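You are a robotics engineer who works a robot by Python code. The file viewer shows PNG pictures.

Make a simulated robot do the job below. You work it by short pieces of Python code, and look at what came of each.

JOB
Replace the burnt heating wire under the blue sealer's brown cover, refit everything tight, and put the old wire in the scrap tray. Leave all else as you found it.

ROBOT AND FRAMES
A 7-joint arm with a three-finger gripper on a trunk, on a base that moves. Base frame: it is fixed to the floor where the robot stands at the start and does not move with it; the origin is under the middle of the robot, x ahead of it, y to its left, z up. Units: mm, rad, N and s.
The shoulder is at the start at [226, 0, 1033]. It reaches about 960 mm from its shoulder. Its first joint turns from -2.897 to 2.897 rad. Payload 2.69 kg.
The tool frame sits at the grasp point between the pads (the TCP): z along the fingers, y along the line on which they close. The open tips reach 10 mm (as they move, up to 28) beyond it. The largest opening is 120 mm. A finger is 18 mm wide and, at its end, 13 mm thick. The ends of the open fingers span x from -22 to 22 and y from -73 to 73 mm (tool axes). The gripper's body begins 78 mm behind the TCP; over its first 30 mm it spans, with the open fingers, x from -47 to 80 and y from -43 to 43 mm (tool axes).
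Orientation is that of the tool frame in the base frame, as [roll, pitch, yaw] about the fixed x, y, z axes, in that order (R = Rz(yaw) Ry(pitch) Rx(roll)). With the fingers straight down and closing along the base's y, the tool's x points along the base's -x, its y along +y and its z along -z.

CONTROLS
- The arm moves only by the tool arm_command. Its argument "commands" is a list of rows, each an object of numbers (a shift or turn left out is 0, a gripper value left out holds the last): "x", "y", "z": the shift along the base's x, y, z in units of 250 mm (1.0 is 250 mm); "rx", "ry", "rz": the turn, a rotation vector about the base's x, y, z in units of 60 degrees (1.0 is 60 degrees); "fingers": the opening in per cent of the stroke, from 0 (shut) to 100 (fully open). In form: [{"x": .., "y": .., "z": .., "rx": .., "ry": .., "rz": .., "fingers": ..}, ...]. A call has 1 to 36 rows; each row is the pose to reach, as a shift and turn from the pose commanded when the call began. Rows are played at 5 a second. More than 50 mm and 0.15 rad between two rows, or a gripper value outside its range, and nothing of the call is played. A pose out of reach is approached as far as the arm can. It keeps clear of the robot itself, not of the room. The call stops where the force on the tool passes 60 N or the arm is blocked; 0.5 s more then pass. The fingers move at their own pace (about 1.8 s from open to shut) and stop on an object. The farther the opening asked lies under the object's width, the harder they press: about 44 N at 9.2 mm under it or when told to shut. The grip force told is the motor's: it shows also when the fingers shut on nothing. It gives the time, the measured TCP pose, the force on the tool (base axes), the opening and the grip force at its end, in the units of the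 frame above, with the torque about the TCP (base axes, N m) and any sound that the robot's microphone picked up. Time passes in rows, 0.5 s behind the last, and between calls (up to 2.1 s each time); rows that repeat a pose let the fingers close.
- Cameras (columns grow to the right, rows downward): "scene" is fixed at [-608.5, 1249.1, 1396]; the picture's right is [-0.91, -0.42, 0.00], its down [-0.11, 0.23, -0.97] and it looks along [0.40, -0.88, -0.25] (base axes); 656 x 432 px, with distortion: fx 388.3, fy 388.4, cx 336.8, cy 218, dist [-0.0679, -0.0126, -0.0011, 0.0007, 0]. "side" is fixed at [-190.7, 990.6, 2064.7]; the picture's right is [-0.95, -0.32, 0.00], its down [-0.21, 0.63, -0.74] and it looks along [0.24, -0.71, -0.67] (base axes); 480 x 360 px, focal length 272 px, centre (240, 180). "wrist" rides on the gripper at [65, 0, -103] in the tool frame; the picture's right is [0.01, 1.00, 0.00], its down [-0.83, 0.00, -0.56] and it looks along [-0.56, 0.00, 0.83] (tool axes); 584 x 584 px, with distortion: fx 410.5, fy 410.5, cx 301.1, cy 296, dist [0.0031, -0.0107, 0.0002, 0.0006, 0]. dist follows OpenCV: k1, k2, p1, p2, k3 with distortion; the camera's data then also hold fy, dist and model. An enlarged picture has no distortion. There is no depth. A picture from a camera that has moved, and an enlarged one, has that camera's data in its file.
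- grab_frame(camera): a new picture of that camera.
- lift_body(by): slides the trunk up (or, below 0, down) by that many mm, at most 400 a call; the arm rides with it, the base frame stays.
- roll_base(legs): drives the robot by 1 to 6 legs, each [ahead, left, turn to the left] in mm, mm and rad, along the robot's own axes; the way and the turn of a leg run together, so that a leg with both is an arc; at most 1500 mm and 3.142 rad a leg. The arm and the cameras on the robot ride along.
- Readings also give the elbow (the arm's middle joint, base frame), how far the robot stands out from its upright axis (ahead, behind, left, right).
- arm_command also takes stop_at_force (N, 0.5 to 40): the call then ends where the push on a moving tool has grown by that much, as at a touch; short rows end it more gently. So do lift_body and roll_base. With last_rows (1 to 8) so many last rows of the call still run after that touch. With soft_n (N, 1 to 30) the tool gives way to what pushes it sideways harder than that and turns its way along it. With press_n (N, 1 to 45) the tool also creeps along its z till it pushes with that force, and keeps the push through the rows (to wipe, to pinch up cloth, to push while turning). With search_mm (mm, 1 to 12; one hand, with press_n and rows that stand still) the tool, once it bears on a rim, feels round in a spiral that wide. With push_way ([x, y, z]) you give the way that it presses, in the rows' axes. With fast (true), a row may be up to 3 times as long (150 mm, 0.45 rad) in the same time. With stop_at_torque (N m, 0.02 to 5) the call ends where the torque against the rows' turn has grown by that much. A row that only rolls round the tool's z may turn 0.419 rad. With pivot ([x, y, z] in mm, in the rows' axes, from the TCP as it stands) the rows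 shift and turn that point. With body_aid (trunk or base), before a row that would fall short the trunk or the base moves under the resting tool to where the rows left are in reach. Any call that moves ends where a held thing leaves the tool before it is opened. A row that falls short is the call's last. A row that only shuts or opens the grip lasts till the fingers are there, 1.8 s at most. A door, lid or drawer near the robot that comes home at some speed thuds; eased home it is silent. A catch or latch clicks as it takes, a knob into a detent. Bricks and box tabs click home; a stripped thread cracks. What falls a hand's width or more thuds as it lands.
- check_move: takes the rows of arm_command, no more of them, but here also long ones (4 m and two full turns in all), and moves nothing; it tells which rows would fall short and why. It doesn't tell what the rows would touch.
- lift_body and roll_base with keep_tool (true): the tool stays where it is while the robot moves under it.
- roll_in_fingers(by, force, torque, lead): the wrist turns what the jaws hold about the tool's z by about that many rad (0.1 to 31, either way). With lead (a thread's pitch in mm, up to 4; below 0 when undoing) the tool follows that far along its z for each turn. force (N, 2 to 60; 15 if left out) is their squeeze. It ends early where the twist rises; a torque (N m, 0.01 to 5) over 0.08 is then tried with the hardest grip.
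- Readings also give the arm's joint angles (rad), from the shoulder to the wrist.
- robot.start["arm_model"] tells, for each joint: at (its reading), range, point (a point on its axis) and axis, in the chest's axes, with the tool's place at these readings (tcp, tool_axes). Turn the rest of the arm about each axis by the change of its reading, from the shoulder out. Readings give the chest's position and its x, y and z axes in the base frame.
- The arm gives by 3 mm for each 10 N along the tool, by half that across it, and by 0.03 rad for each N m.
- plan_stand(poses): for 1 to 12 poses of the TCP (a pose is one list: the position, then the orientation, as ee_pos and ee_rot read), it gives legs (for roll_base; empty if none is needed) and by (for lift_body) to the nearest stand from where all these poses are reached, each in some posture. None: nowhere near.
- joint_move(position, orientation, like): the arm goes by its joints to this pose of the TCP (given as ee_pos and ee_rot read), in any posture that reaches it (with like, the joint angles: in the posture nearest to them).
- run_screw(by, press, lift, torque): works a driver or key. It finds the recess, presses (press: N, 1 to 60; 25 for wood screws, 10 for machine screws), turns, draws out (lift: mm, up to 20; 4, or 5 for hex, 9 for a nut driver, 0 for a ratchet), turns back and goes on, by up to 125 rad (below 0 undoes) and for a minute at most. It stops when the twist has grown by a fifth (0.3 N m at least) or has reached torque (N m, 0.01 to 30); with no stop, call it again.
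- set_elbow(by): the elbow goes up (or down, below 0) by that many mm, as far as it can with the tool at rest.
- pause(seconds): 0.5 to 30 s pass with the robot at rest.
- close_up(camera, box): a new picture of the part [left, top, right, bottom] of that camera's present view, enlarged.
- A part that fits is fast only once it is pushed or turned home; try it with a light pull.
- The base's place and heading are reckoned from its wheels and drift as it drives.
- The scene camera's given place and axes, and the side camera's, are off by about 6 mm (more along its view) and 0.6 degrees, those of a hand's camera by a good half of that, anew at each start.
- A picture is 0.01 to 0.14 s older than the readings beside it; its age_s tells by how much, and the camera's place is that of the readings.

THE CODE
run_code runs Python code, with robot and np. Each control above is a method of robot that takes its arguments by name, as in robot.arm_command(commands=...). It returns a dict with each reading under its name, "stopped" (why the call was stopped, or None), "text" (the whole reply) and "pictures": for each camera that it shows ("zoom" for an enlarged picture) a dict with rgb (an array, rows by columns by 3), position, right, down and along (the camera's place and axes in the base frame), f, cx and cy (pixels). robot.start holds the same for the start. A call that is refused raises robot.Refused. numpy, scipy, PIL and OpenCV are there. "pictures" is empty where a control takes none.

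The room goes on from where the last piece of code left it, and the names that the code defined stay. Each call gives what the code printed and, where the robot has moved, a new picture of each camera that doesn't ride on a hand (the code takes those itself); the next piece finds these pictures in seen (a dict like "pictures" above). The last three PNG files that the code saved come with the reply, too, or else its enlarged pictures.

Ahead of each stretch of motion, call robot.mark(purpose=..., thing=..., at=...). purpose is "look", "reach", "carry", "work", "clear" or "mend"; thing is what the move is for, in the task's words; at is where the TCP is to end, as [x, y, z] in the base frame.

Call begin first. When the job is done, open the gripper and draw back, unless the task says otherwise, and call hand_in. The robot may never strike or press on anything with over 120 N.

Request:
begin()

```text
The code runs in /workdir/runs/start0.
clock: 0.0
ee_pos: [424.1, -381.3, 1042.4]
ee_rot: [3.141, 0.0, 3.14]
contact_force: [-0.2, -0.2, -1.0]
ft_torque: [-0.01, -0.02, -0.01]
gripper_width: 120.4
gripper_force: 0.1
joint angles: [2.005, 1.749, -1.054, 1.829, 1.904, -2.011, -0.054]
elbow: [104.7, -330.4, 1113.2]
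trunk travel left (down, up): [-610.0, 3.0]
robot x, y, heading: [3.9, -1.5, 0.002]
stands out: [471.0, 306.0, 306.0, 464.0]
chest position: [125.6, -0.1, 1033.3]
chest axes: [[1.0, 0.0, 0.0], [0.0, 1.0, 0.0], [0.0, 0.0, 1.0]]
at 0 s; pictures: scene, side
```

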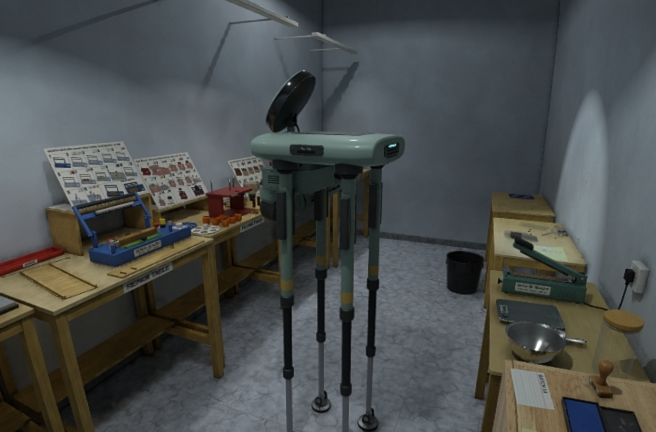

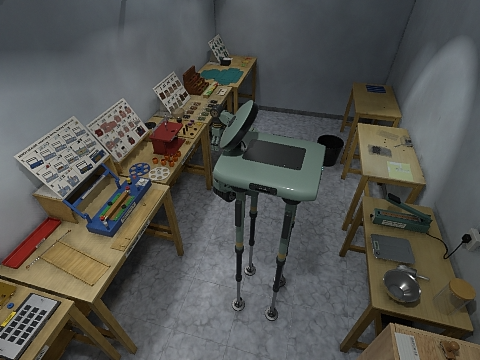

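```python
print(robot.start.keys())
for k,v in robot.start.items():
    if k not in('pictures',): print(k, v)
from PIL import Image
def sv(p,name): Image.fromarray(np.asarray(p['rgb']).astype(np.uint8)).save(name)
r=robot.close_up(camera='scene',box=[20,130,220,300]); sv(r['pictures']['zoom'],'a.png'); print(r['text'])
r=robot.close_up(camera='side',box=[0,110,180,300]); sv(r['pictures']['zoom'],'b.png')
r=robot.grab_frame(camera='wrist'); sv(r['pictures']['wrist'],'c.png'); print(r['text'])
```

```text
dict_keys(['stopped', 'text', 'clock', 'ee_pos', 'ee_rot', 'contact_force', 'ft_torque', 'gripper_width', 'gripper_force', 'joint angles', 'elbow', 'trunk travel left (down, up)', 'robot x, y, heading', 'stands out', 'chest position', 'chest axes', 'pictures', 'arm_model'])
stopped None
text clock: 0.0
ee_pos: [424.1, -381.3, 1042.4]
ee_rot: [3.141, 0.0, 3.14]
contact_force: [-0.2, -0.2, -1.0]
ft_torque: [-0.01, -0.02, -0.01]
gripper_width: 120.4
gripper_force: 0.1
joint angles: [2.005, 1.749, -1.054, 1.829, 1.904, -2.011, -0.054]
elbow: [104.7, -330.4, 1113.2]
trunk travel left (down, up): [-610.0, 3.0]
robot x, y, heading: [3.9, -1.5, 0.002]
stands out: [471.0, 306.0, 306.0, 464.0]
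chest position: [125.6, -0.1, 1033.3]
chest axes: [[1.0, 0.0, 0.0], [0.0, 1.0, 0.0], [0.0, 0.0, 1.0]]
clock 0.0
ee_pos [424.1, -381.3, 1042.4]
ee_rot [3.141, 0.0, 3.14]
contact_force [-0.2, -0.2, -1.0]
ft_torque [-0.01, -0.02, -0.01]
gripper_width 120.4
gripper_force 0.1
joint angles [2.005, 1.749, -1.054, 1.829, 1.904, -2.011, -0.054]
elbow [104.7, -330.4, 1113.2]
trunk travel left (down, up) [-610.0, 3.0]
robot x, y, heading [3.9, -1.5, 0.002]
stands out [471.0, 306.0, 306.0, 464.0]
chest position [125.6, -0.1, 1033.3]
chest axes [[1.0, 0.0, 0.0], [0.0, 1.0, 0.0], [0.0, 0.0, 1.0]]
arm_model {'at': [2.00608, 1.74969, -1.05348, 1.82858, 1.90433, -2.00992, -0.05358], 'range': [[-2.86234, 2.86234], [-1.15192, 2.16421], [-2.56563, 2.56563], [0.03491, 2.56563], [-2.86234, 2.86234], [-2.00713, 2.00713], [-3.00197, 3.00197]], 'point': [[100.0, 0.0, 100.0], [100.0, 0.0, 0.0], [55.2, -96.4, 19.2], [-20.3, -331.3, 81.2], [77.1, -370.1, 140.6], [298.4, -382.2, 244.7], [298.4, -382.2, 174.7]], 'axis': [[0.0, 0.0, -1.0], [-0.9068, 0.4216, 0.0], [-0.4149, -0.8923, 0.1779], [-0.3832, 0.3487, 0.8553], [0.9037, -0.0497, 0.4252], [-0.0547, -0.9985, -0.0003], [0.0, 0.0003, -1.0]], 'slides': [False, False, False, False, False, False, False], 'tcp': [298.4, -382.2, 9.3], 'tool_axes': [[-1.0, 0.0012, 0.0], [0.0012, 1.0, 0.0003], [0.0, 0.0003, -1.0]]}
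2.40 times; it has an f, cx and cy of its own
taken
at 0 s; pictures: a.png, b.png, c.png
```

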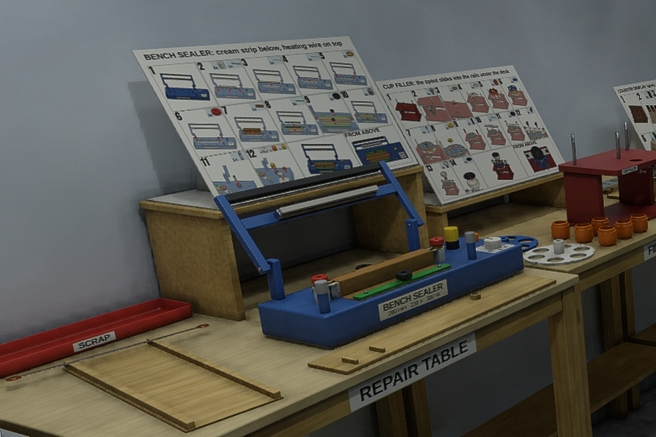

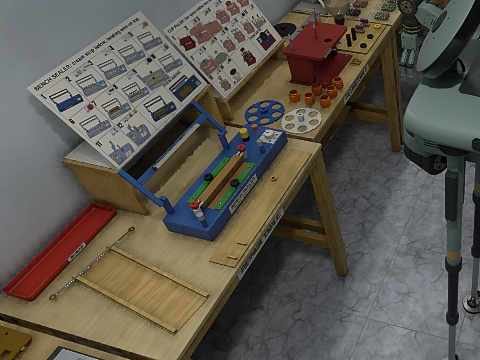

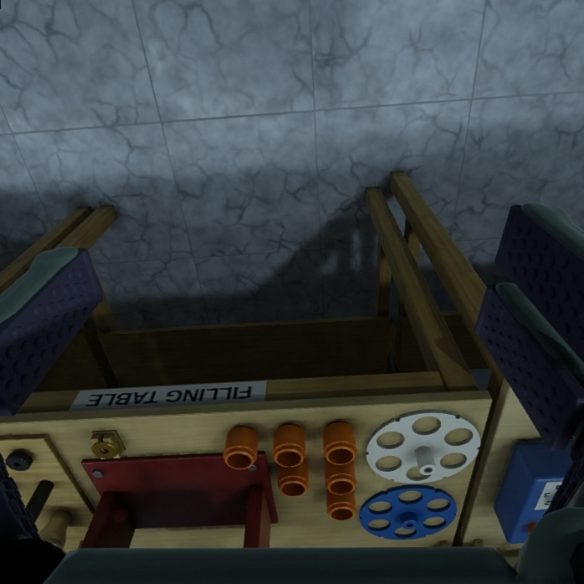

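```python
r=robot.close_up(camera='scene',box=[40,138,150,212]); sv(r['pictures']['zoom'],'a.png'); print(r['text'])
r=robot.close_up(camera='side',box=[10,110,115,205]); sv(r['pictures']['zoom'],'b.png'); print(r['text'])
r=robot.close_up(camera='side',box=[80,165,160,245]); sv(r['pictures']['zoom'],'c.png'); print(r['text'])
```

```text
5.30 times; it has an f, cx and cy of its own
3.79 times; it has an f, cx and cy of its own
4.50 times; it has an f, cx and cy of its own
at 0 s; pictures: a.png, b.png, c.png
```

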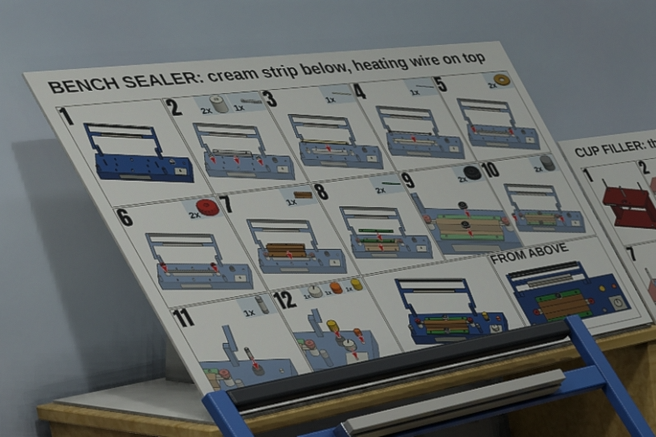

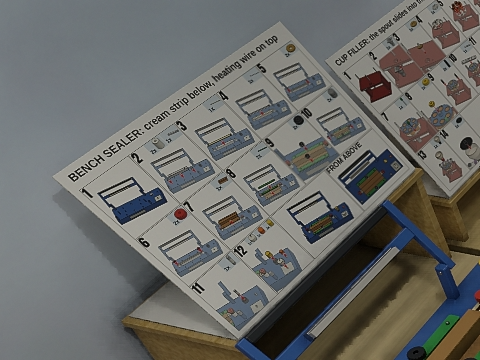

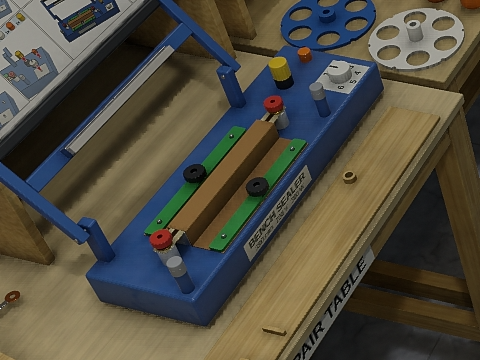

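```python
def zoom(cam,box,name):
    r=robot.close_up(camera=cam,box=box); p=r['pictures']['zoom']; sv(p,name); return p
zs1=zoom('scene',[85,215,195,288],'a.png')
zs2=zoom('scene',[0,240,110,313],'b.png')
zs3=zoom('side',[0,205,125,300],'c.png')
print({k:v for k,v in zs1.items() if k!='rgb'})
print({k:v for k,v in robot.start['pictures']['scene'].items() if k!='rgb'})
```

```text
{'position': array([-608.5, 1249.1, 1396. ]), 'right': array([-0.9085, -0.4178,  0.    ]), 'down': array([-0.1061,  0.2308, -0.9672]), 'along': array([ 0.4041, -0.8787, -0.254 ]), 'f': 2149.8, 'cx': 1449.4, 'cy': 24.7, 'age_s': 0.04}
{'position': array([-608.5, 1249.1, 1396. ]), 'right': array([-0.9085, -0.4178,  0.    ]), 'down': array([-0.1061,  0.2308, -0.9672]), 'along': array([ 0.4041, -0.8787, -0.254 ]), 'f': 388.3, 'cx': 336.8, 'cy': 218.0, 'fy': 388.4, 'dist': array([-0.0679, -0.0126, -0.0011,  0.0007,  0.    ]), 'model': 'radial', 'age_s': 0.04}
at 0 s; pictures: a.png, b.png, c.png
```

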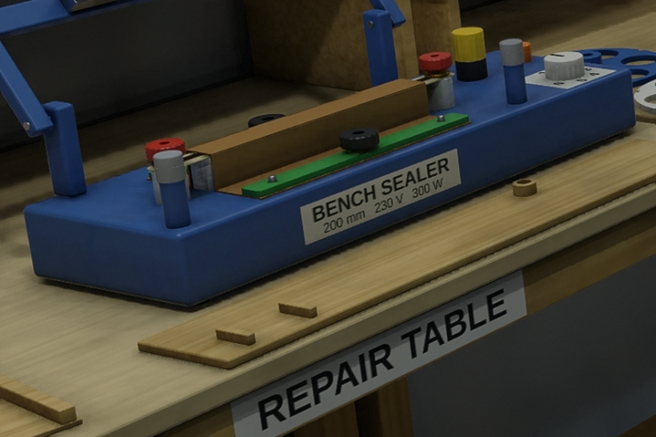

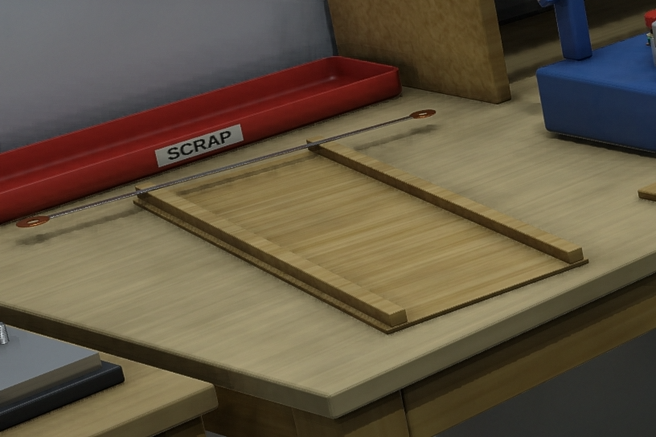

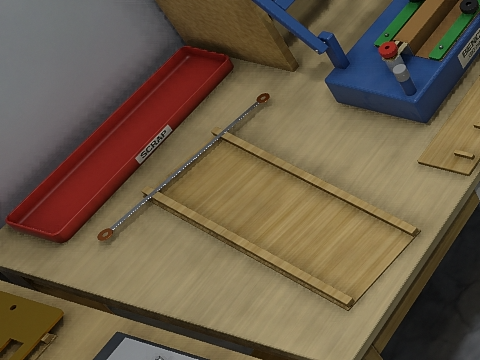

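```python
import cv2
from scipy.spatial.transform import Rotation as Rot
def ray(p,u,v):
    f=p['f']; fy=p.get('fy',f)
    if 'dist' in p and p['dist'] is not None:
        K=np.array([[f,0,p['cx']],[0,fy,p['cy']],[0,0,1.]])
        x,y=cv2.undistortPoints(np.array([[[u,v]]],float),K,np.array(p['dist'],float))[0,0]
    else: x,y=(u-p['cx'])/f,(v-p['cy'])/fy
    d=np.array(p['along'])+x*np.array(p['right'])+y*np.array(p['down'])
    return np.array(p['position'],float),d/np.linalg.norm(d)
def tri(*obs):
    A=np.zeros((3,3));b=np.zeros(3);R=[]
    for p,u,v in obs:
        o,d=ray(p,u,v);M=np.eye(3)-np.outer(d,d);A+=M;b+=M@o;R.append((o,M))
    X=np.linalg.solve(A,b)
    return X.round(1),[round(float(np.linalg.norm(M@(X-o))),1) for o,M in R]
def onz(p,u,v,z):
    o,d=ray(p,u,v); return (o+d*(z-o[2])/d[2]).round(1)
def proj(p,X):
    X=np.array(X,float)-np.array(p['position'])
    c=np.array([X@p['right'],X@p['down'],X@p['along']])
    f=p['f']; fy=p.get('fy',f)
    if 'dist' in p and p['dist'] is not None:
        K=np.array([[f,0,p['cx']],[0,fy,p['cy']],[0,0,1.]])
        return cv2.projectPoints(c[None],np.zeros(3),np.zeros(3),K,np.array(p['dist'],float))[0][0,0].round(1)
    return np.array([p['cx']+f*c[0]/c[2],p['cy']+fy*c[1]/c[2]]).round(1)
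zd1=zoom('side',[80,165,160,245],'c.png')
print('redL',tri((zs1,165,146),(zd1,161,238)))
print('redR',tri((zs1,435,57),(zd1,273,102)))
print('blackF',tri((zs1,359,134),(zd1,257,184)))
print('blackB',tri((zs1,266,118),(zd1,195,172)))
print('greyL',tri((zs1,168,154),(zd1,175,263)))
print('greyR',tri((zs1,511,42),(zd1,316,87)))
print('yellow',tri((zs1,468,30),(zd1,278,63)))
print('ring',tri((zs1,524,184),(zd1,349,175)))
print('pinFL',tri((zs1,272,177),(zd1,222,237)))
print('pinFR',tri((zs1,440,117),(zd1,292,150)))
print('wire1',tri((zs2,33,221),(zs3,106,235)))
print('wire2',tri((zs2,423,114),(zs3,263,98)))
print('rack fl',tri((zs2,389,333),(zs3,349,309)))
print('rack fr',tri((zs2,588,262),(zs3,420,232)))
print('tray br',tri((zs2,333,57),(zs3,185,47)))
print('tray fr',tri((zs2,398,68),(zs3,231,60)))
```

```text
redL (array([820.4, 313.6, 927.4]), [0.1, 0.1])
redR (array([835.7,  70.5, 929.4]), [0.3, 0.3])
blackF (array([784.7, 186.9, 904.5]), [0.4, 0.4])
blackB (array([869.6, 198.4, 909.5]), [1.0, 1.0])
greyL (array([769.8, 345.9, 938. ]), [0.4, 0.4])
greyR (array([790.6,  33.9, 938. ]), [0.3, 0.3])
yellow (array([875.5,   2.6, 931.2]), [0.3, 0.3])
ring (array([728.1,  90.8, 843. ]), [0.7, 0.7])
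pinFL (array([776.7, 269.1, 896.6]), [1.2, 1.2])
pinFR (array([783.7, 115.5, 898. ]), [0.0, 0.0])
wire1 (array([1030.7,  642.4,  845.1]), [0.4, 0.4])
wire2 (array([1005.8,  399.5,  844. ]), [0.3, 0.3])
rack fl (array([672.9, 618.6, 825.4]), [0.6, 0.6])
rack fr (array([656.6, 501.1, 827. ]), [1.3, 1.3])
tray br (array([1179.1,  367.1,  856.9]), [0.8, 0.8])
tray fr (array([1089.5,  366.5,  860.1]), [0.5, 0.5])
at 0 s; pictures: c.png
```

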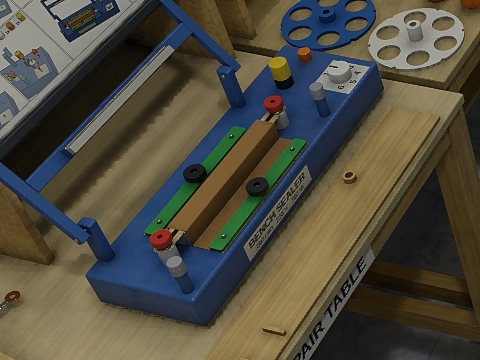

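```python
za=zoom('scene',[20,130,220,300],'a.png')
zb=zoom('side',[0,110,180,300],'b.png')
print('table corner R',tri((za,578,277),(zb,321,143)))
print('lever top L',tri((za,220,198),(zb,121,172)))
print('lever top R',tri((za,385,164),(zb,193,101)))
print('hinge L',tri((zs1,58,103),(zd1,87,221)))
print('hinge R',tri((zs1,378,12),(zd1,226,69)))
print('board TL',tri((za,134,50),(zb,26,88)))
print('board TR',tri((za,349,37),(zb,140,11)))
print('table corner L',onz(zs2,331,397,822))
print('front board corners',onz(zs1,138,343,830),onz(zs1,228,364,830),onz(zd1,438,119,830),onz(zd1,395,106,830))
print('base top', tri((zs1,24,205),(zd1,86,275)), tri((zs1,630,70),(zd1,375,61)))
zr=zoom('scene',[230,50,430,432],'c.png')
def P(x,y,z,yaw=0): return [x,y,z,np.pi,0,np.pi+yaw]
for poses in ([P(785,187,900),P(870,198,900),P(820,313,920),P(836,70,920),P(700,200,840),P(760,560,840),P(1018,520,845),P(1135,540,860)],
  [P(785,187,900),P(870,198,900),P(820,313,920),P(836,70,920),P(700,200,840),P(760,560,840)]):
    print(robot.plan_stand(poses=poses)['text'])
```

```text
table corner R (array([ 680.7, -123.1,  820.8]), [2.3, 2.3])
lever top L (array([ 969.3,  358.1, 1056. ]), [0.4, 0.4])
lever top R (array([ 995.9,   37.1, 1052.9]), [1.8, 1.8])
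hinge L (array([896.2, 336.2, 955.7]), [0.4, 0.4])
hinge R (array([912. ,  56.9, 955.7]), [0.7, 0.7])
board TL (array([1155.8,  344.4, 1284.9]), [1.7, 1.7])
board TR (array([1180.6,  -62.2, 1283.9]), [0.5, 0.5])
table corner L [624.7 678.5 822. ]
front board corners [734.6 408.8 830. ] [649.1 407.2 830. ] [678.  -55.4 830. ] [751.4 -59.5 830. ]
base top (array([901.9, 367.4, 888.6]), [0.0, 0.0]) (array([789.8, -87.4, 883.1]), [0.6, 0.6])
legs: [[300.0, 375.0, 0.0], [0.0, 0.0, 0.262]]
by: 0.0
legs: [[150.0, 150.0, 0.0]]
by: 0.0
at 0 s; pictures: scene, side, a.png, b.png, c.png
```

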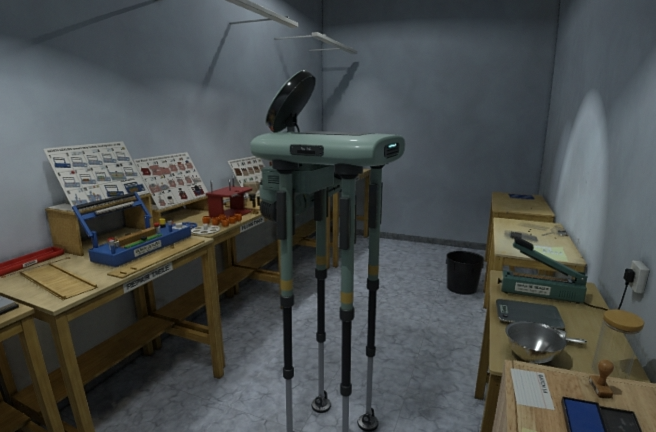

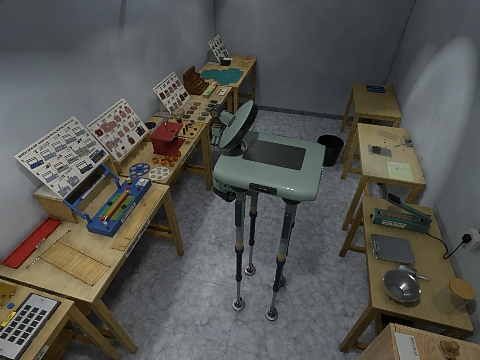

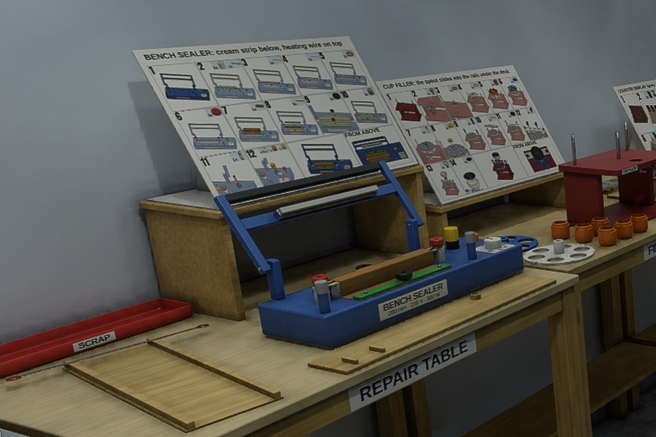

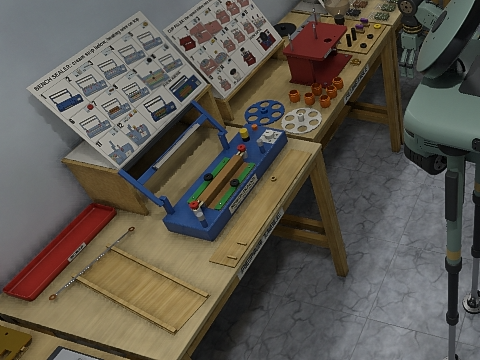

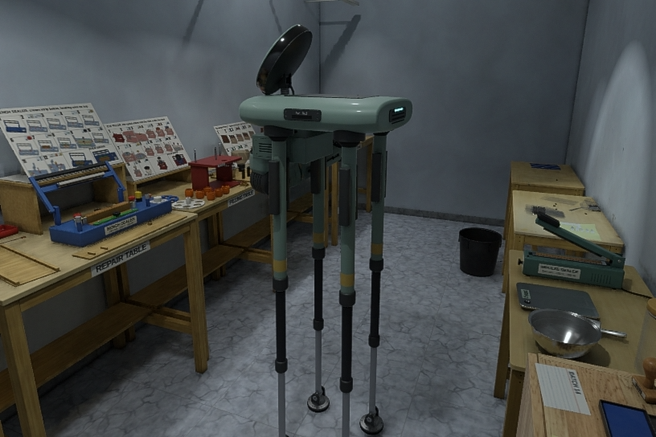

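```python
AM=robot.start['arm_model']
q0=np.array(AM['at']); JP=np.array(AM['point']); JA=np.array(AM['axis']); JA/=np.linalg.norm(JA,axis=1)[:,None]
JR=np.array(AM['range']); T0=np.array(AM['tcp']); R0=np.array(AM['tool_axes']).T
def fk(q):
    R=np.eye(3);t=np.zeros(3);pts=[]
    for i in range(7):
        pts.append(R@JP[i]+t)
        Ri=Rot.from_rotvec(JA[i]*(q[i]-q0[i])).as_matrix()
        t=t+R@(JP[i]-Ri@JP[i]); R=R@Ri
    return R@T0+t,R@R0,np.array(pts)
print(fk(np.zeros(7)))
from scipy.optimize import least_squares
def Rtool(yaw): return Rot.from_euler('xyz',[np.pi,0,np.pi+yaw]).as_matrix()
def ik(p,R,qi,w=0.02):
    def res(q):
        a,B,_=fk(q); return np.r_[(a-p),200*Rot.from_matrix(B@R.T).as_rotvec(),w*(q-qi)*10]
    s=least_squares(res,np.clip(qi,JR[:,0]+1e-3,JR[:,1]-1e-3),bounds=(JR[:,0],JR[:,1]))
    return s.x,np.linalg.norm(s.fun[:6])
pts={'bF':(785,187,900),'bB':(870,198,900),'rL':(820,313,922),'rR':(836,70,922),'rLhi':(820,313,1000),'bFhi':(785,187,1000),'fb':(700,200,835),'fb2':(715,20,835),'rack1':(700,560,840),'rack2':(850,550,840),'wire':(1018,520,845),'tray':(1125,520,850),'trayhi':(1125,520,920)}
for bx,by,h in [(280,330,0.0),(250,330,0.07),(270,380,0.07)]:
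    print(bx,by,h); Rb=Rot.from_euler('z',h).as_matrix(); C=np.array([bx,by,0])+Rb@np.array([122,0,1033.3])
    q=q0.copy()
    for k,p in pts.items():
        q,e=ik(Rb.T@(np.array(p)-C),Rb.T@Rtool(0.07),q)
        print(' ',k,round(e,1),q.round(2),(Rb@fk(q)[2][3]+C).round(0))
```

```text
(array([ 9.98112121e+01, -2.08316236e-02, -9.55449857e+02]), array([[-1.00000071e+00,  8.90522728e-06, -1.04090264e-04],
       [ 8.90682259e-06,  1.00000076e+00, -1.53828270e-05],
       [ 1.03730197e-04, -1.53837651e-05, -1.00000004e+00]]), array([[ 1.00000000e+02,  0.00000000e+00,  1.00000000e+02],
       [ 1.00000000e+02,  0.00000000e+00,  0.00000000e+00],
       [ 9.99782000e+01,  1.75979191e-02, -1.08021476e+02],
       [ 1.35178284e+02, -3.67784690e-02, -3.59980225e+02],
       [ 9.98579590e+01,  2.54419026e-03, -4.75188875e+02],
       [ 9.98345062e+01,  5.33779644e-02, -7.20049870e+02],
       [ 9.98283695e+01,  3.13326584e-02, -7.90049866e+02]]))
280 330 0.0
  bF 0.0 [ 1.67  1.68 -1.28  2.38  1.86 -1.69  0.67] [ 499.  -28. 1082.]
  bB 0.0 [ 1.44  1.71 -1.35  2.15  1.8  -1.68  0.67] [ 583.  -18. 1089.]
  rL 0.0 [ 1.29  1.81 -1.26  2.35  1.96 -1.61  1.04] [ 631.    6. 1129.]
  rR 0.0 [ 1.69  1.71 -1.32  2.03  1.81 -1.74  0.3 ] [ 494.  -27. 1090.]
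  rLhi 0.0 [ 1.35  2.02 -1.13  2.24  2.19 -1.6   0.93] [ 601.   27. 1204.]
  bFhi 0.0 [ 1.68  1.86 -1.07  2.24  2.11 -1.76  0.62] [ 495.  -12. 1151.]
  fb 21.2 [ 1.79  1.24 -1.31  2.57  1.69 -2.01  0.7 ] [460. -12. 925.]
  fb2 0.0 [ 2.03  1.28 -1.31  2.24  1.49 -1.95  0.08] [379.   4. 938.]
  rack1 0.0 [ 0.35  1.47 -1.39  2.46  1.65 -1.76  2.04] [ 851.  239. 1004.]
  rack2 0.0 [ 0.48  1.48 -1.4   2.12  1.58 -1.76  1.56] [ 837.  195. 1006.]
  wire 0.0 [ 0.44  1.52 -1.41  1.6   1.53 -1.74  1.09] [ 843.  209. 1022.]
  tray 0.0 [ 0.24  1.57 -1.42  1.08  1.5  -1.71  0.77] [ 860.  278. 1039.]
  trayhi 0.0 [ 0.21  1.67 -1.37  1.02  1.55 -1.8   0.75] [ 859.  288. 1076.]
250 330 0.07
  bF 0.0 [ 1.68  1.65 -1.3   2.28  1.81 -1.72  0.62] [ 491.  -14. 1072.]
  bB 0.0 [ 1.45  1.68 -1.36  2.04  1.76 -1.71  0.61] [5.720e+02 1.000e+00 1.079e+03]
  rL 0.0 [ 1.33  1.76 -1.28  2.26  1.9  -1.67  0.97] [ 611.   21. 1112.]
  rR 0.0 [ 1.68  1.69 -1.33  1.91  1.77 -1.76  0.26] [ 491.  -12. 1084.]
  rLhi 0.0 [ 1.37  1.97 -1.17  2.15  2.12 -1.66  0.88] [ 589.   39. 1185.]
  bFhi 0.0 [ 1.68  1.84 -1.11  2.15  2.05 -1.79  0.58] [4.890e+02 1.000e+00 1.143e+03]
  fb 0.0 [ 1.92  1.63 -1.45  2.56  1.71 -1.59  0.64] [ 405.   -9. 1058.]
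  fb2 0.0 [ 2.07  1.61 -1.49  2.14  1.65 -1.62  0.07] [ 354.    4. 1050.]
  rack1 0.0 [ 0.55  1.81 -1.51  2.43  1.77 -1.43  1.87] [ 797.  214. 1120.]
  rack2 0.0 [ 0.61  1.76 -1.57  2.06  1.74 -1.48  1.44] [ 792.  194. 1103.]
  wire 0.0 [ 0.51  1.72 -1.61  1.5   1.73 -1.54  0.98] [ 808.  225. 1086.]
  tray 0.0 [ 0.26  1.69 -1.64  0.9   1.71 -1.59  0.64] [ 829.  312. 1074.]
  trayhi 0.0 [ 0.23  1.78 -1.6   0.83  1.75 -1.69  0.61] [ 825.  324. 1107.]
270 380 0.07
  bF 0.0 [ 1.81  1.62 -1.29  2.25  1.79 -1.76  0.47] [ 465.   36. 1059.]
  bB 0.0 [ 1.57  1.65 -1.34  2.03  1.74 -1.74  0.49] [ 551.   41. 1068.]
  rL 0.0 [ 1.49  1.73 -1.25  2.29  1.9  -1.7   0.85] [ 578.   51. 1100.]
  rR 0.0 [ 1.76  1.67 -1.33  1.85  1.74 -1.78  0.12] [ 485.   37. 1078.]
  rLhi 0.0 [ 1.54  1.94 -1.14  2.18  2.12 -1.68  0.76] [ 558.   70. 1177.]
  bFhi 0.0 [ 1.81  1.82 -1.12  2.12  2.03 -1.81  0.43] [ 465.   50. 1136.]
  fb 0.0 [ 2.08  1.6  -1.44  2.52  1.69 -1.62  0.44] [ 369.   56. 1048.]
  fb2 0.0 [ 2.12  1.59 -1.49  2.03  1.63 -1.64 -0.08] [ 356.   60. 1045.]
  rack1 2.1 [ 0.71  1.81 -1.48  2.57  1.79 -1.42  1.85] [ 792.  215. 1122.]
  rack2 0.0 [ 0.77  1.77 -1.55  2.19  1.74 -1.47  1.41] [ 784.  196. 1105.]
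  wire 0.0 [ 0.66  1.73 -1.6   1.64  1.73 -1.53  0.97] [ 806.  227. 1089.]
  tray 0.0 [ 0.44  1.7  -1.63  1.12  1.71 -1.58  0.68] [ 838.  300. 1078.]
  trayhi 0.0 [ 0.42  1.79 -1.57  1.06  1.76 -1.67  0.65] [ 834.  310. 1111.]
at 0 s; pictures: none, as the robot has not moved
```

```python
S={'r':robot.start}
def keep(r):
    if 'ee_pos' in r: S['r']=r
    return r
def pos(): return np.array(S['r']['ee_pos'],float)
def ori(): return Rot.from_euler('xyz',S['r']['ee_rot']).as_matrix()
def brief(r):
    print({k:(np.round(r[k],3).tolist() if k in r and r[k] is not None else None) for k in ('ee_pos','ee_rot','contact_force','ft_torque','gripper_width','gripper_force','joint angles','elbow')}, 'stopped:',r['stopped'])
    for l in r['text'].split('\n'):
        if not any(l.startswith(k) for k in ('clock','ee_pos','ee_rot','contact_force','ft_torque','gripper_','joint angles','elbow','trunk travel','robot x','stands out','chest')): print('  >',l)
def row(dp,dR=None,f=None):
    d={'x':float(dp[0]/250),'y':float(dp[1]/250),'z':float(dp[2]/250)}
    if dR is not None:
        d.update(rx=float(dR[0]/(np.pi/3)),ry=float(dR[1]/(np.pi/3)),rz=float(dR[2]/(np.pi/3)))
    if f is not None: d['fingers']=float(np.clip(f,0,100))
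    return d
def path_rows(wps,R=None,f=None,step=40,rstep=0.13,blend=25,hold=0,fat=0.0,rspan=(0,1),minrows=1):
    """rows through waypoints with rounded corners and eased ends; f (per cent) is asked from fraction fat of the way on"""
    p0=pos();Ra=ori()
    P_=[p0]+[np.array(w,float) for w in wps]
    pts=[P_[0]]
    for i in range(1,len(P_)-1):
        a,b,c=P_[i-1],P_[i],P_[i+1]
        la,lc=np.linalg.norm(b-a),np.linalg.norm(c-b)
        if la<1e-6 or lc<1e-6: continue
        r=min(blend,la*.45,lc*.45); s=b+(a-b)/la*r; e=b+(c-b)/lc*r
        for t in np.linspace(0,1,9): pts.append((1-t)**2*s+2*t*(1-t)*b+t*t*e)
    pts.append(P_[-1]); pts=np.array(pts)
    L=np.r_[0,np.cumsum(np.linalg.norm(np.diff(pts,axis=0),axis=1))]
    rv=Rot.from_matrix(R@Ra.T).as_rotvec() if R is not None else np.zeros(3)
    n=max(minrows,1)
    while True:
        t=np.arange(0,n+1)/n; s=0.5*t+0.5*(3*t*t-2*t**3)
        u=np.clip((s-rspan[0])/(rspan[1]-rspan[0]),0,1)
        if np.diff(s).max()*L[-1]<=step and np.diff(u).max()*np.linalg.norm(rv)<=rstep: break
        n+=1
    rows=[]
    for k in range(1,n+1):
        p=np.array([np.interp(s[k]*L[-1],L,pts[:,j]) for j in range(3)]) if L[-1]>1e-6 else p0
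        rows.append(row(p-p0,rv*u[k],f if (f is not None and s[k]>=fat) else None))
    rows+= [dict(rows[-1]) for _ in range(hold)]
    return rows
def go(wps,R=None,f=None,quiet=False,kw={},**k):
    rows=path_rows(wps,R,f,**k)
    r=keep(robot.arm_command(commands=rows,**kw))
    if not quiet: brief(r)
    return r
W=[]
def wrist(name='w.png',flip=True):
    p=robot.grab_frame(camera='wrist')['pictures']['wrist']; W.append(p); 
    if name: sv(p,name)
    return p
robot.mark(purpose='reach',thing='front black nut of the sealer',at=[765,190,1000])
r=keep(robot.roll_base(legs=[[258,353,0.068]])); print(r['text'])
rows=path_rows([[765,190,1010]],Rtool(0.068),f=45)
print(robot.check_move(commands=rows)['text'])
```

```text
clock: 3.4
ee_pos: [692.8, 9.3, 1042.9]
ee_rot: [-3.141, 0.0, -3.065]
contact_force: [-1.4, 0.0, -0.4]
ft_torque: [0.03, 0.0, -0.01]
gripper_width: 120.4
gripper_force: 0.0
joint angles: [2.005, 1.751, -1.054, 1.829, 1.904, -2.011, -0.054]
elbow: [372.6, 35.8, 1115.9]
trunk travel left (down, up): [-610.0, 3.0]
robot x, y, heading: [241.5, 361.3, 0.076]
stands out: [471.0, 306.0, 306.0, 464.0]
chest position: [366.6, 369.5, 1033.9]
chest axes: [[0.9971, 0.0756, 0.0004], [-0.0756, 0.9971, 0.0004], [-0.0004, -0.0004, 1.0]]
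every row is in reach
at 3 s; pictures: scene, side
```

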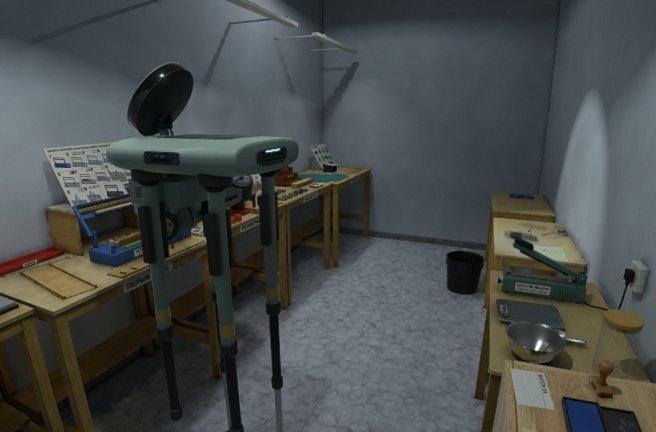

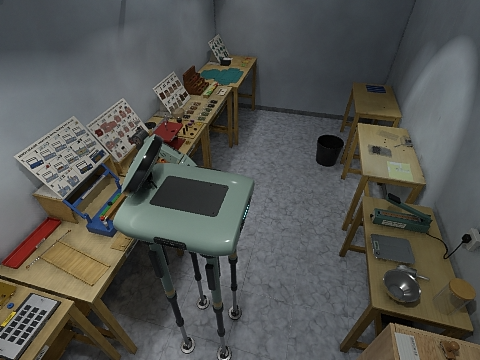

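```python
w0=wrist('a.png')
r=go([[765,190,1010]],Rtool(0.068),f=45,hold=2)
w1=wrist('b.png')
print({k:v for k,v in w1.items() if k!='rgb'})
```

```text
{'ee_pos': [764.0, 188.8, 1006.1], 'ee_rot': [3.141, -0.002, -3.076], 'contact_force': [-0.1, 0.1, -0.1], 'ft_torque': [0.01, -0.02, -0.02], 'gripper_width': 54.0, 'gripper_force': 0.0, 'joint angles': [1.812, 1.916, -1.136, 2.131, 2.1, -1.728, 0.449], 'elbow': [444.0, 43.8, 1168.1]} stopped: None
  > mean force: [0.13, 0.3, -0.24]
  > joints allow a turn about the tool's z of: [0.0, -3.491]
{'position': array([ 700.5,  184.7, 1110.4]), 'right': array([-0.0707,  0.9975,  0.0012]), 'down': array([0.8306, 0.0583, 0.5539]), 'along': array([ 0.5525,  0.0402, -0.8326]), 'f': 410.5, 'cx': 301.1, 'cy': 296.0, 'fy': 410.5, 'dist': array([ 0.0031, -0.0107,  0.0002,  0.0006,  0.    ]), 'model': 'radial', 'age_s': 0.054}
at 6 s; pictures: scene, side, a.png, b.png
```

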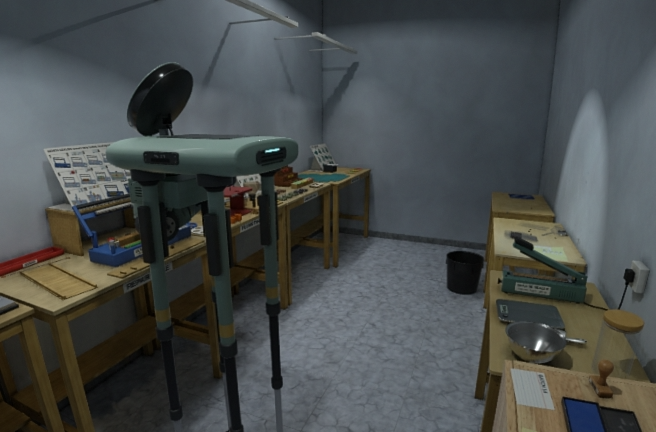

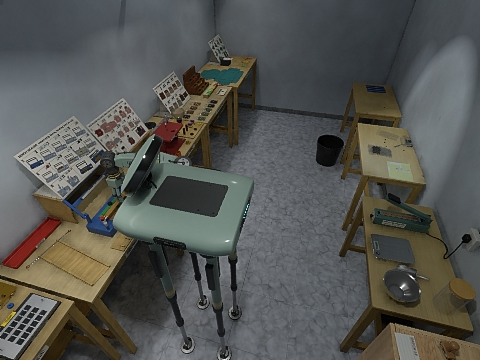

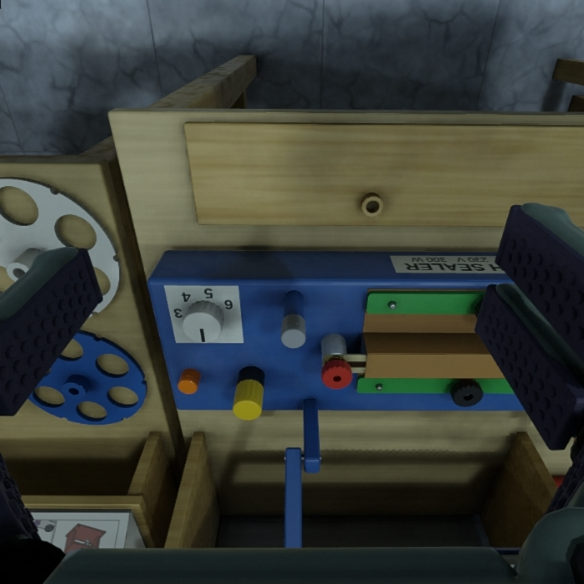

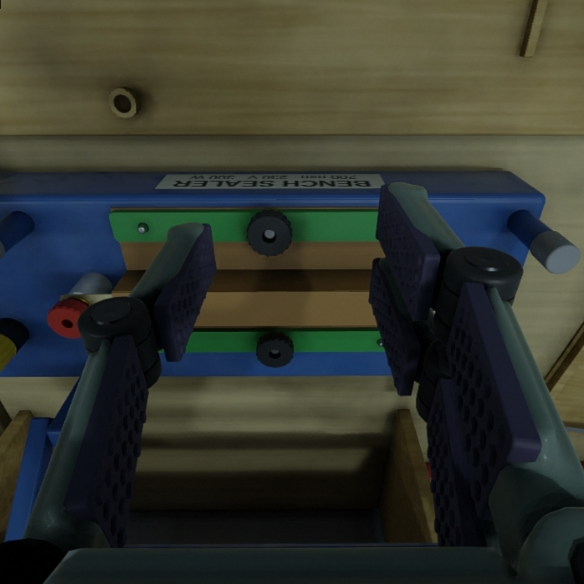

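```python
z1=zoom('wrist',[215,190,335,310],'a.png')
z2=zoom('wrist',[215,290,335,410],'b.png')
z3=zoom('wrist',[30,195,190,355],'c.png')
print(z1['rgb'].shape)
```

```text
(584, 584, 3)
at 6 s; pictures: a.png, b.png, c.png
```

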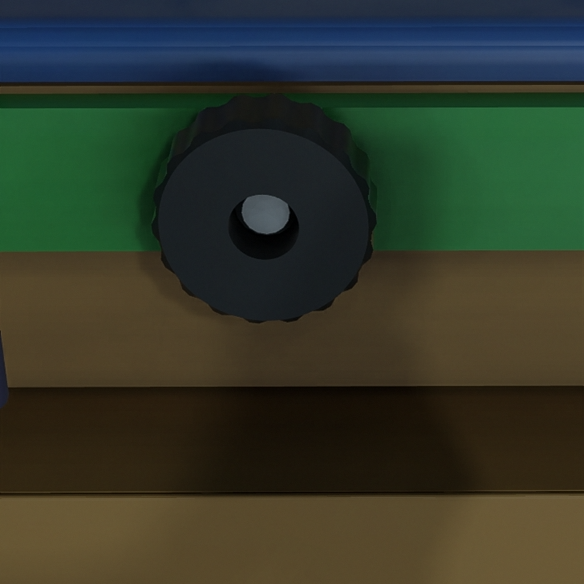

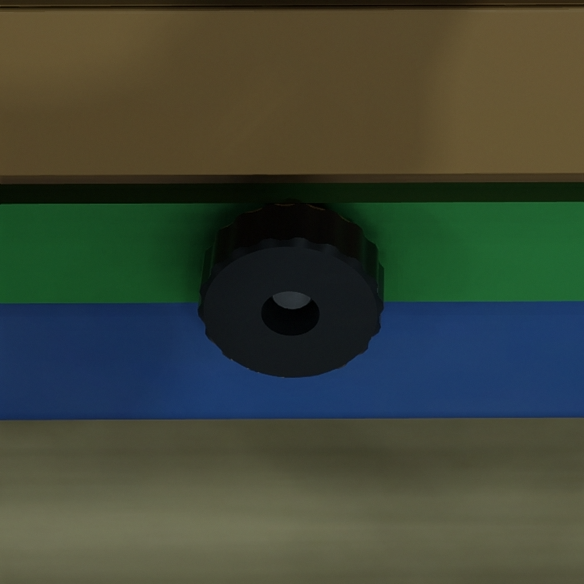

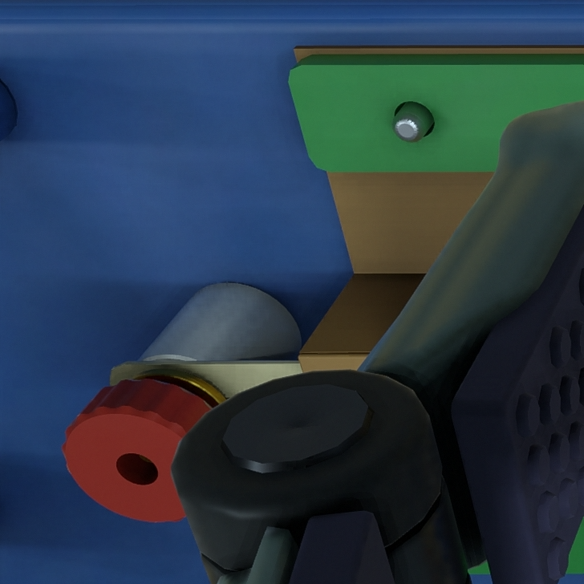

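```python
def crop(p,box,name=None,size=700):
    l,t,rr,b=box; s=size/max(rr-l,b-t)
    im=Image.fromarray(np.asarray(p['rgb']).astype(np.uint8)).resize((int((rr-l)*s),int((b-t)*s)),Image.BICUBIC,box=(l,t,rr,b))
    q=dict(p); q['rgb']=np.array(im); q['f']=p['f']*s; q['fy']=p.get('fy',p['f'])*s
    q['cx']=(p['cx']+.5-l)*s-.5; q['cy']=(p['cy']+.5-t)*s-.5
    if name: im.save(name)
    return q
c0=crop(w0,[310,280,490,420],'a.png',900)
print({k:v for k,v in z1.items() if k!='rgb'})
print('blackB',tri((w0,466,394),(z2,290,313)))
print('redR',tri((w0,337,378),(z3,137,469)))
print('pinFR',tri((w0,392,305),(z3,406,128)))
print('ring',tri((w0,372,205),(w1,123,103)))
```

```text
{'position': array([ 700.5,  184.7, 1110.4]), 'right': array([-0.0707,  0.9975,  0.0012]), 'down': array([0.8306, 0.0583, 0.5539]), 'along': array([ 0.5525,  0.0402, -0.8326]), 'f': 1998.3, 'cx': 419.0, 'cy': 516.0, 'age_s': 0.054}
blackB (array([905. , 180.2, 878.8]), [2.1, 2.1])
redR (array([864.1,  51.8, 907.6]), [1.3, 1.3])
pinFR (array([814. ,  92.9, 872.2]), [1.6, 1.6])
ring (array([750.5,  73. , 818.8]), [1.2, 1.2])
at 6 s; pictures: a.png
```

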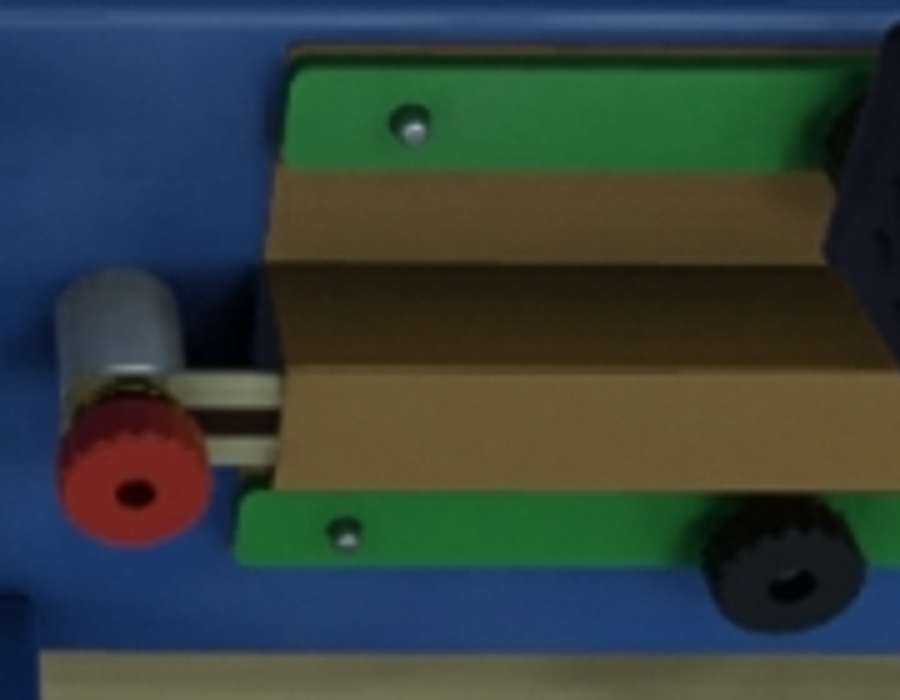

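```python
def grab(cam='wrist',box=None,name=None):
    r=robot.grab_frame(camera=cam) if box is None else robot.close_up(camera=cam,box=box)
    p=r['pictures'][cam if box is None else 'zoom']; p['tcp']=pos(); p['R']=ori(); p['gw']=S['r']['gripper_width']
    if name: sv(p,name)
    return p
for p in (w1,z1,z2,z3): p['tcp']=pos(); p['R']=ori()
f1=grab(box=[110,200,290,380],name='a.png')
f2=grab(box=[310,170,540,400],name='b.png')
def ontool(p,u,v,axis,val):
    o,d=ray(p,u,v); o=p['R'].T@(o-p['tcp']); d=p['R'].T@d
    return (o+d*(val-o[axis])/d[axis]).round(1)
print(ori().T@(w1['position']-pos()), ori().T@w1['along'], ori().T@w1['right'])
```

```text
[  63.84065757    0.13270243 -104.17246676] [-0.55561091  0.00340681  0.83149261] [ 5.16858911e-03  9.99989555e-01 -5.97017948e-04]
at 6 s; pictures: a.png, b.png
```

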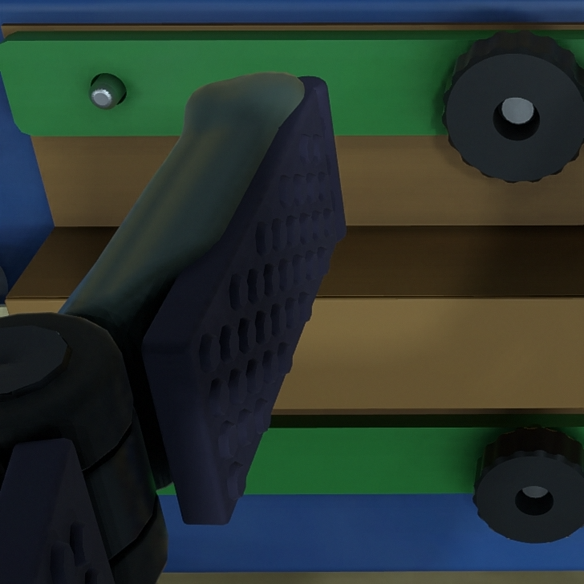

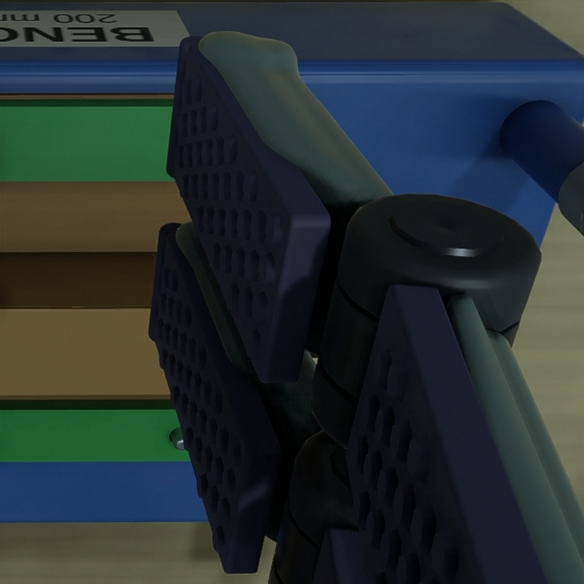

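```python
for uv in [(325,80),(346,232),(190,350),(228,522)]: print('single',ontool(f1,*uv,1,-27))
for uv in [(181,41),(167,170),(290,215),(260,378),(160,227),(149,333),(224,572)]: print('two',ontool(f2,*uv,1,27))
print(robot.start['text'] is not None)
for z in (875,879,883): print(z,onz(z1,264,224,z),onz(z2,290,313,z), np.linalg.norm(onz(z1,152,222,z)-onz(z1,377,222,z)))
```

```text
single [ 12.8 -27.   10.9]
single [ -4.  -27.   11.6]
single [ 14.5 -27.  -34.9]
single [ -0.5 -27.  -34.7]
two [18.7 27.  29.1]
two [ 0.5 27.  28.5]
two [ 22.1  27.  -25.4]
two [  5.1  27.  -25.9]
two [-8.7 27.  28.7]
two [-26.6  27.   27.7]
two [-20.4  27.  -26.4]
True
875 [813.  172.9 875. ] [911.2 179.7 875. ] 28.969121491684906
879 [811.1 173.1 879. ] [907.7 179.8 879. ] 28.470335438838795
883 [809.2 173.3 883. ] [904.1 179.9 883. ] 28.071337695236398
at 6 s; pictures: none, as the robot has not moved
```

```python
w0['tcp']=np.array([692.8,9.3,1042.9]); w0['R']=Rot.from_euler('xyz',[-3.141,0,-3.065]).as_matrix()
print(w0['R'].T@(w0['position']-w0['tcp']), w0['R'].T@w0['along'], w0['R'].T@w0['right'])
ws=robot.start
def bright(p,name,g=0.55):
    a=(np.asarray(p['rgb'])/255.)**g*255; Image.fromarray(a.astype(np.uint8)).save(name)
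ca=crop(w0,[0,230,200,430],None,800); bright(ca,'a.png')
cb=crop(w0,[464,190,584,450],None,1040); bright(cb,'b.png')
bright(f2,'c.png')
```

```text
[ 6.58823190e+01  8.10151879e-02 -1.02200066e+02] [-0.5561261   0.00174268  0.83109911] [ 0.00138338  1.00003728 -0.00109268]
at 6 s; pictures: a.png, b.png, c.png
```

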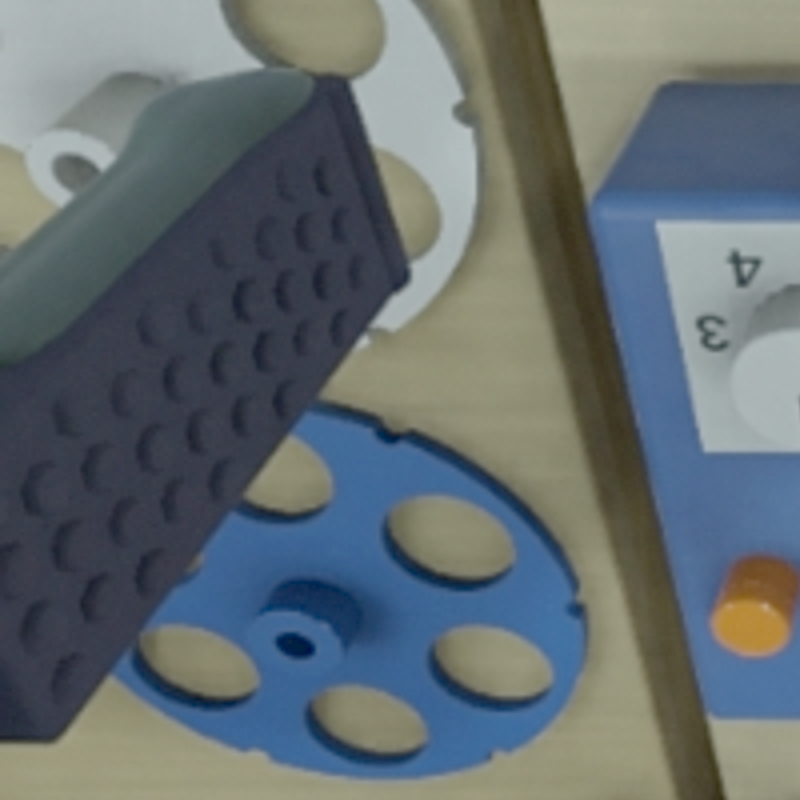

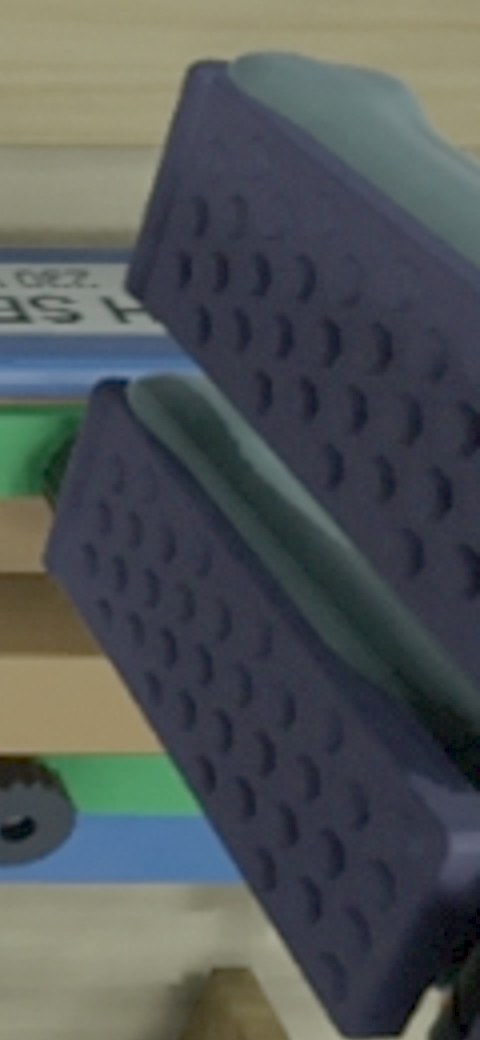

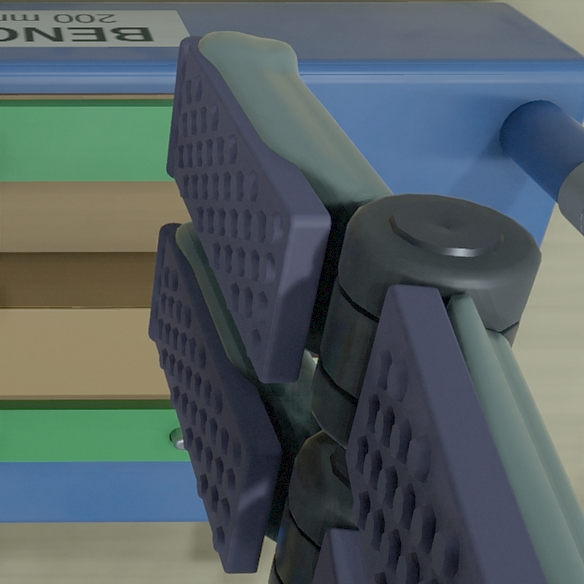

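```python
r=robot.grab_frame(camera='wrist'); print(r.keys(), r['pictures']['wrist']['position'])
r=keep(robot.pause(seconds=0.5)); print(r['text'])
p=grab(); print(p['position'],ori().T@(p['position']-pos()), ori().T@p['along'], ori().T@p['right'])
C=np.array(r['chest position']); A=np.array(r['chest axes']).T
a,B,_=fk(np.array(r['joint angles'])); print(C+A@a)
```

```text
dict_keys(['stopped', 'text', 'taken', 'pictures']) [ 700.5  184.7 1110.4]
clock: 6.1
ee_pos: [764.0, 188.7, 1006.1]
ee_rot: [3.141, 0.0, -3.076]
contact_force: [-0.3, 0.3, -1.3]
mean force: [0.22, -0.08, -0.4]
ft_torque: [0.0, 0.04, -0.01]
gripper_width: 54.0
gripper_force: 0.1
joint angles: [1.812, 1.916, -1.136, 2.131, 2.1, -1.728, 0.449]
elbow: [444.0, 43.8, 1168.1]
trunk travel left (down, up): [-610.0, 3.0]
robot x, y, heading: [241.7, 361.6, 0.076]
stands out: [558.0, 306.0, 306.0, 407.0]
chest position: [367.2, 369.5, 1034.4]
chest axes: [[0.9971, 0.0757, 0.0], [-0.0757, 0.9971, 0.0], [0.0, 0.0, 1.0]]
[ 700.4  184.5 1110.4] [ 6.37385245e+01  3.95475954e-02 -1.04299995e+02] [-0.55416606  0.00369251  0.83240233] [ 0.0051662   0.9999898  -0.00100735]
[ 765.38987848  189.90238926 1008.44819885]
at 6 s; pictures: scene, side
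```

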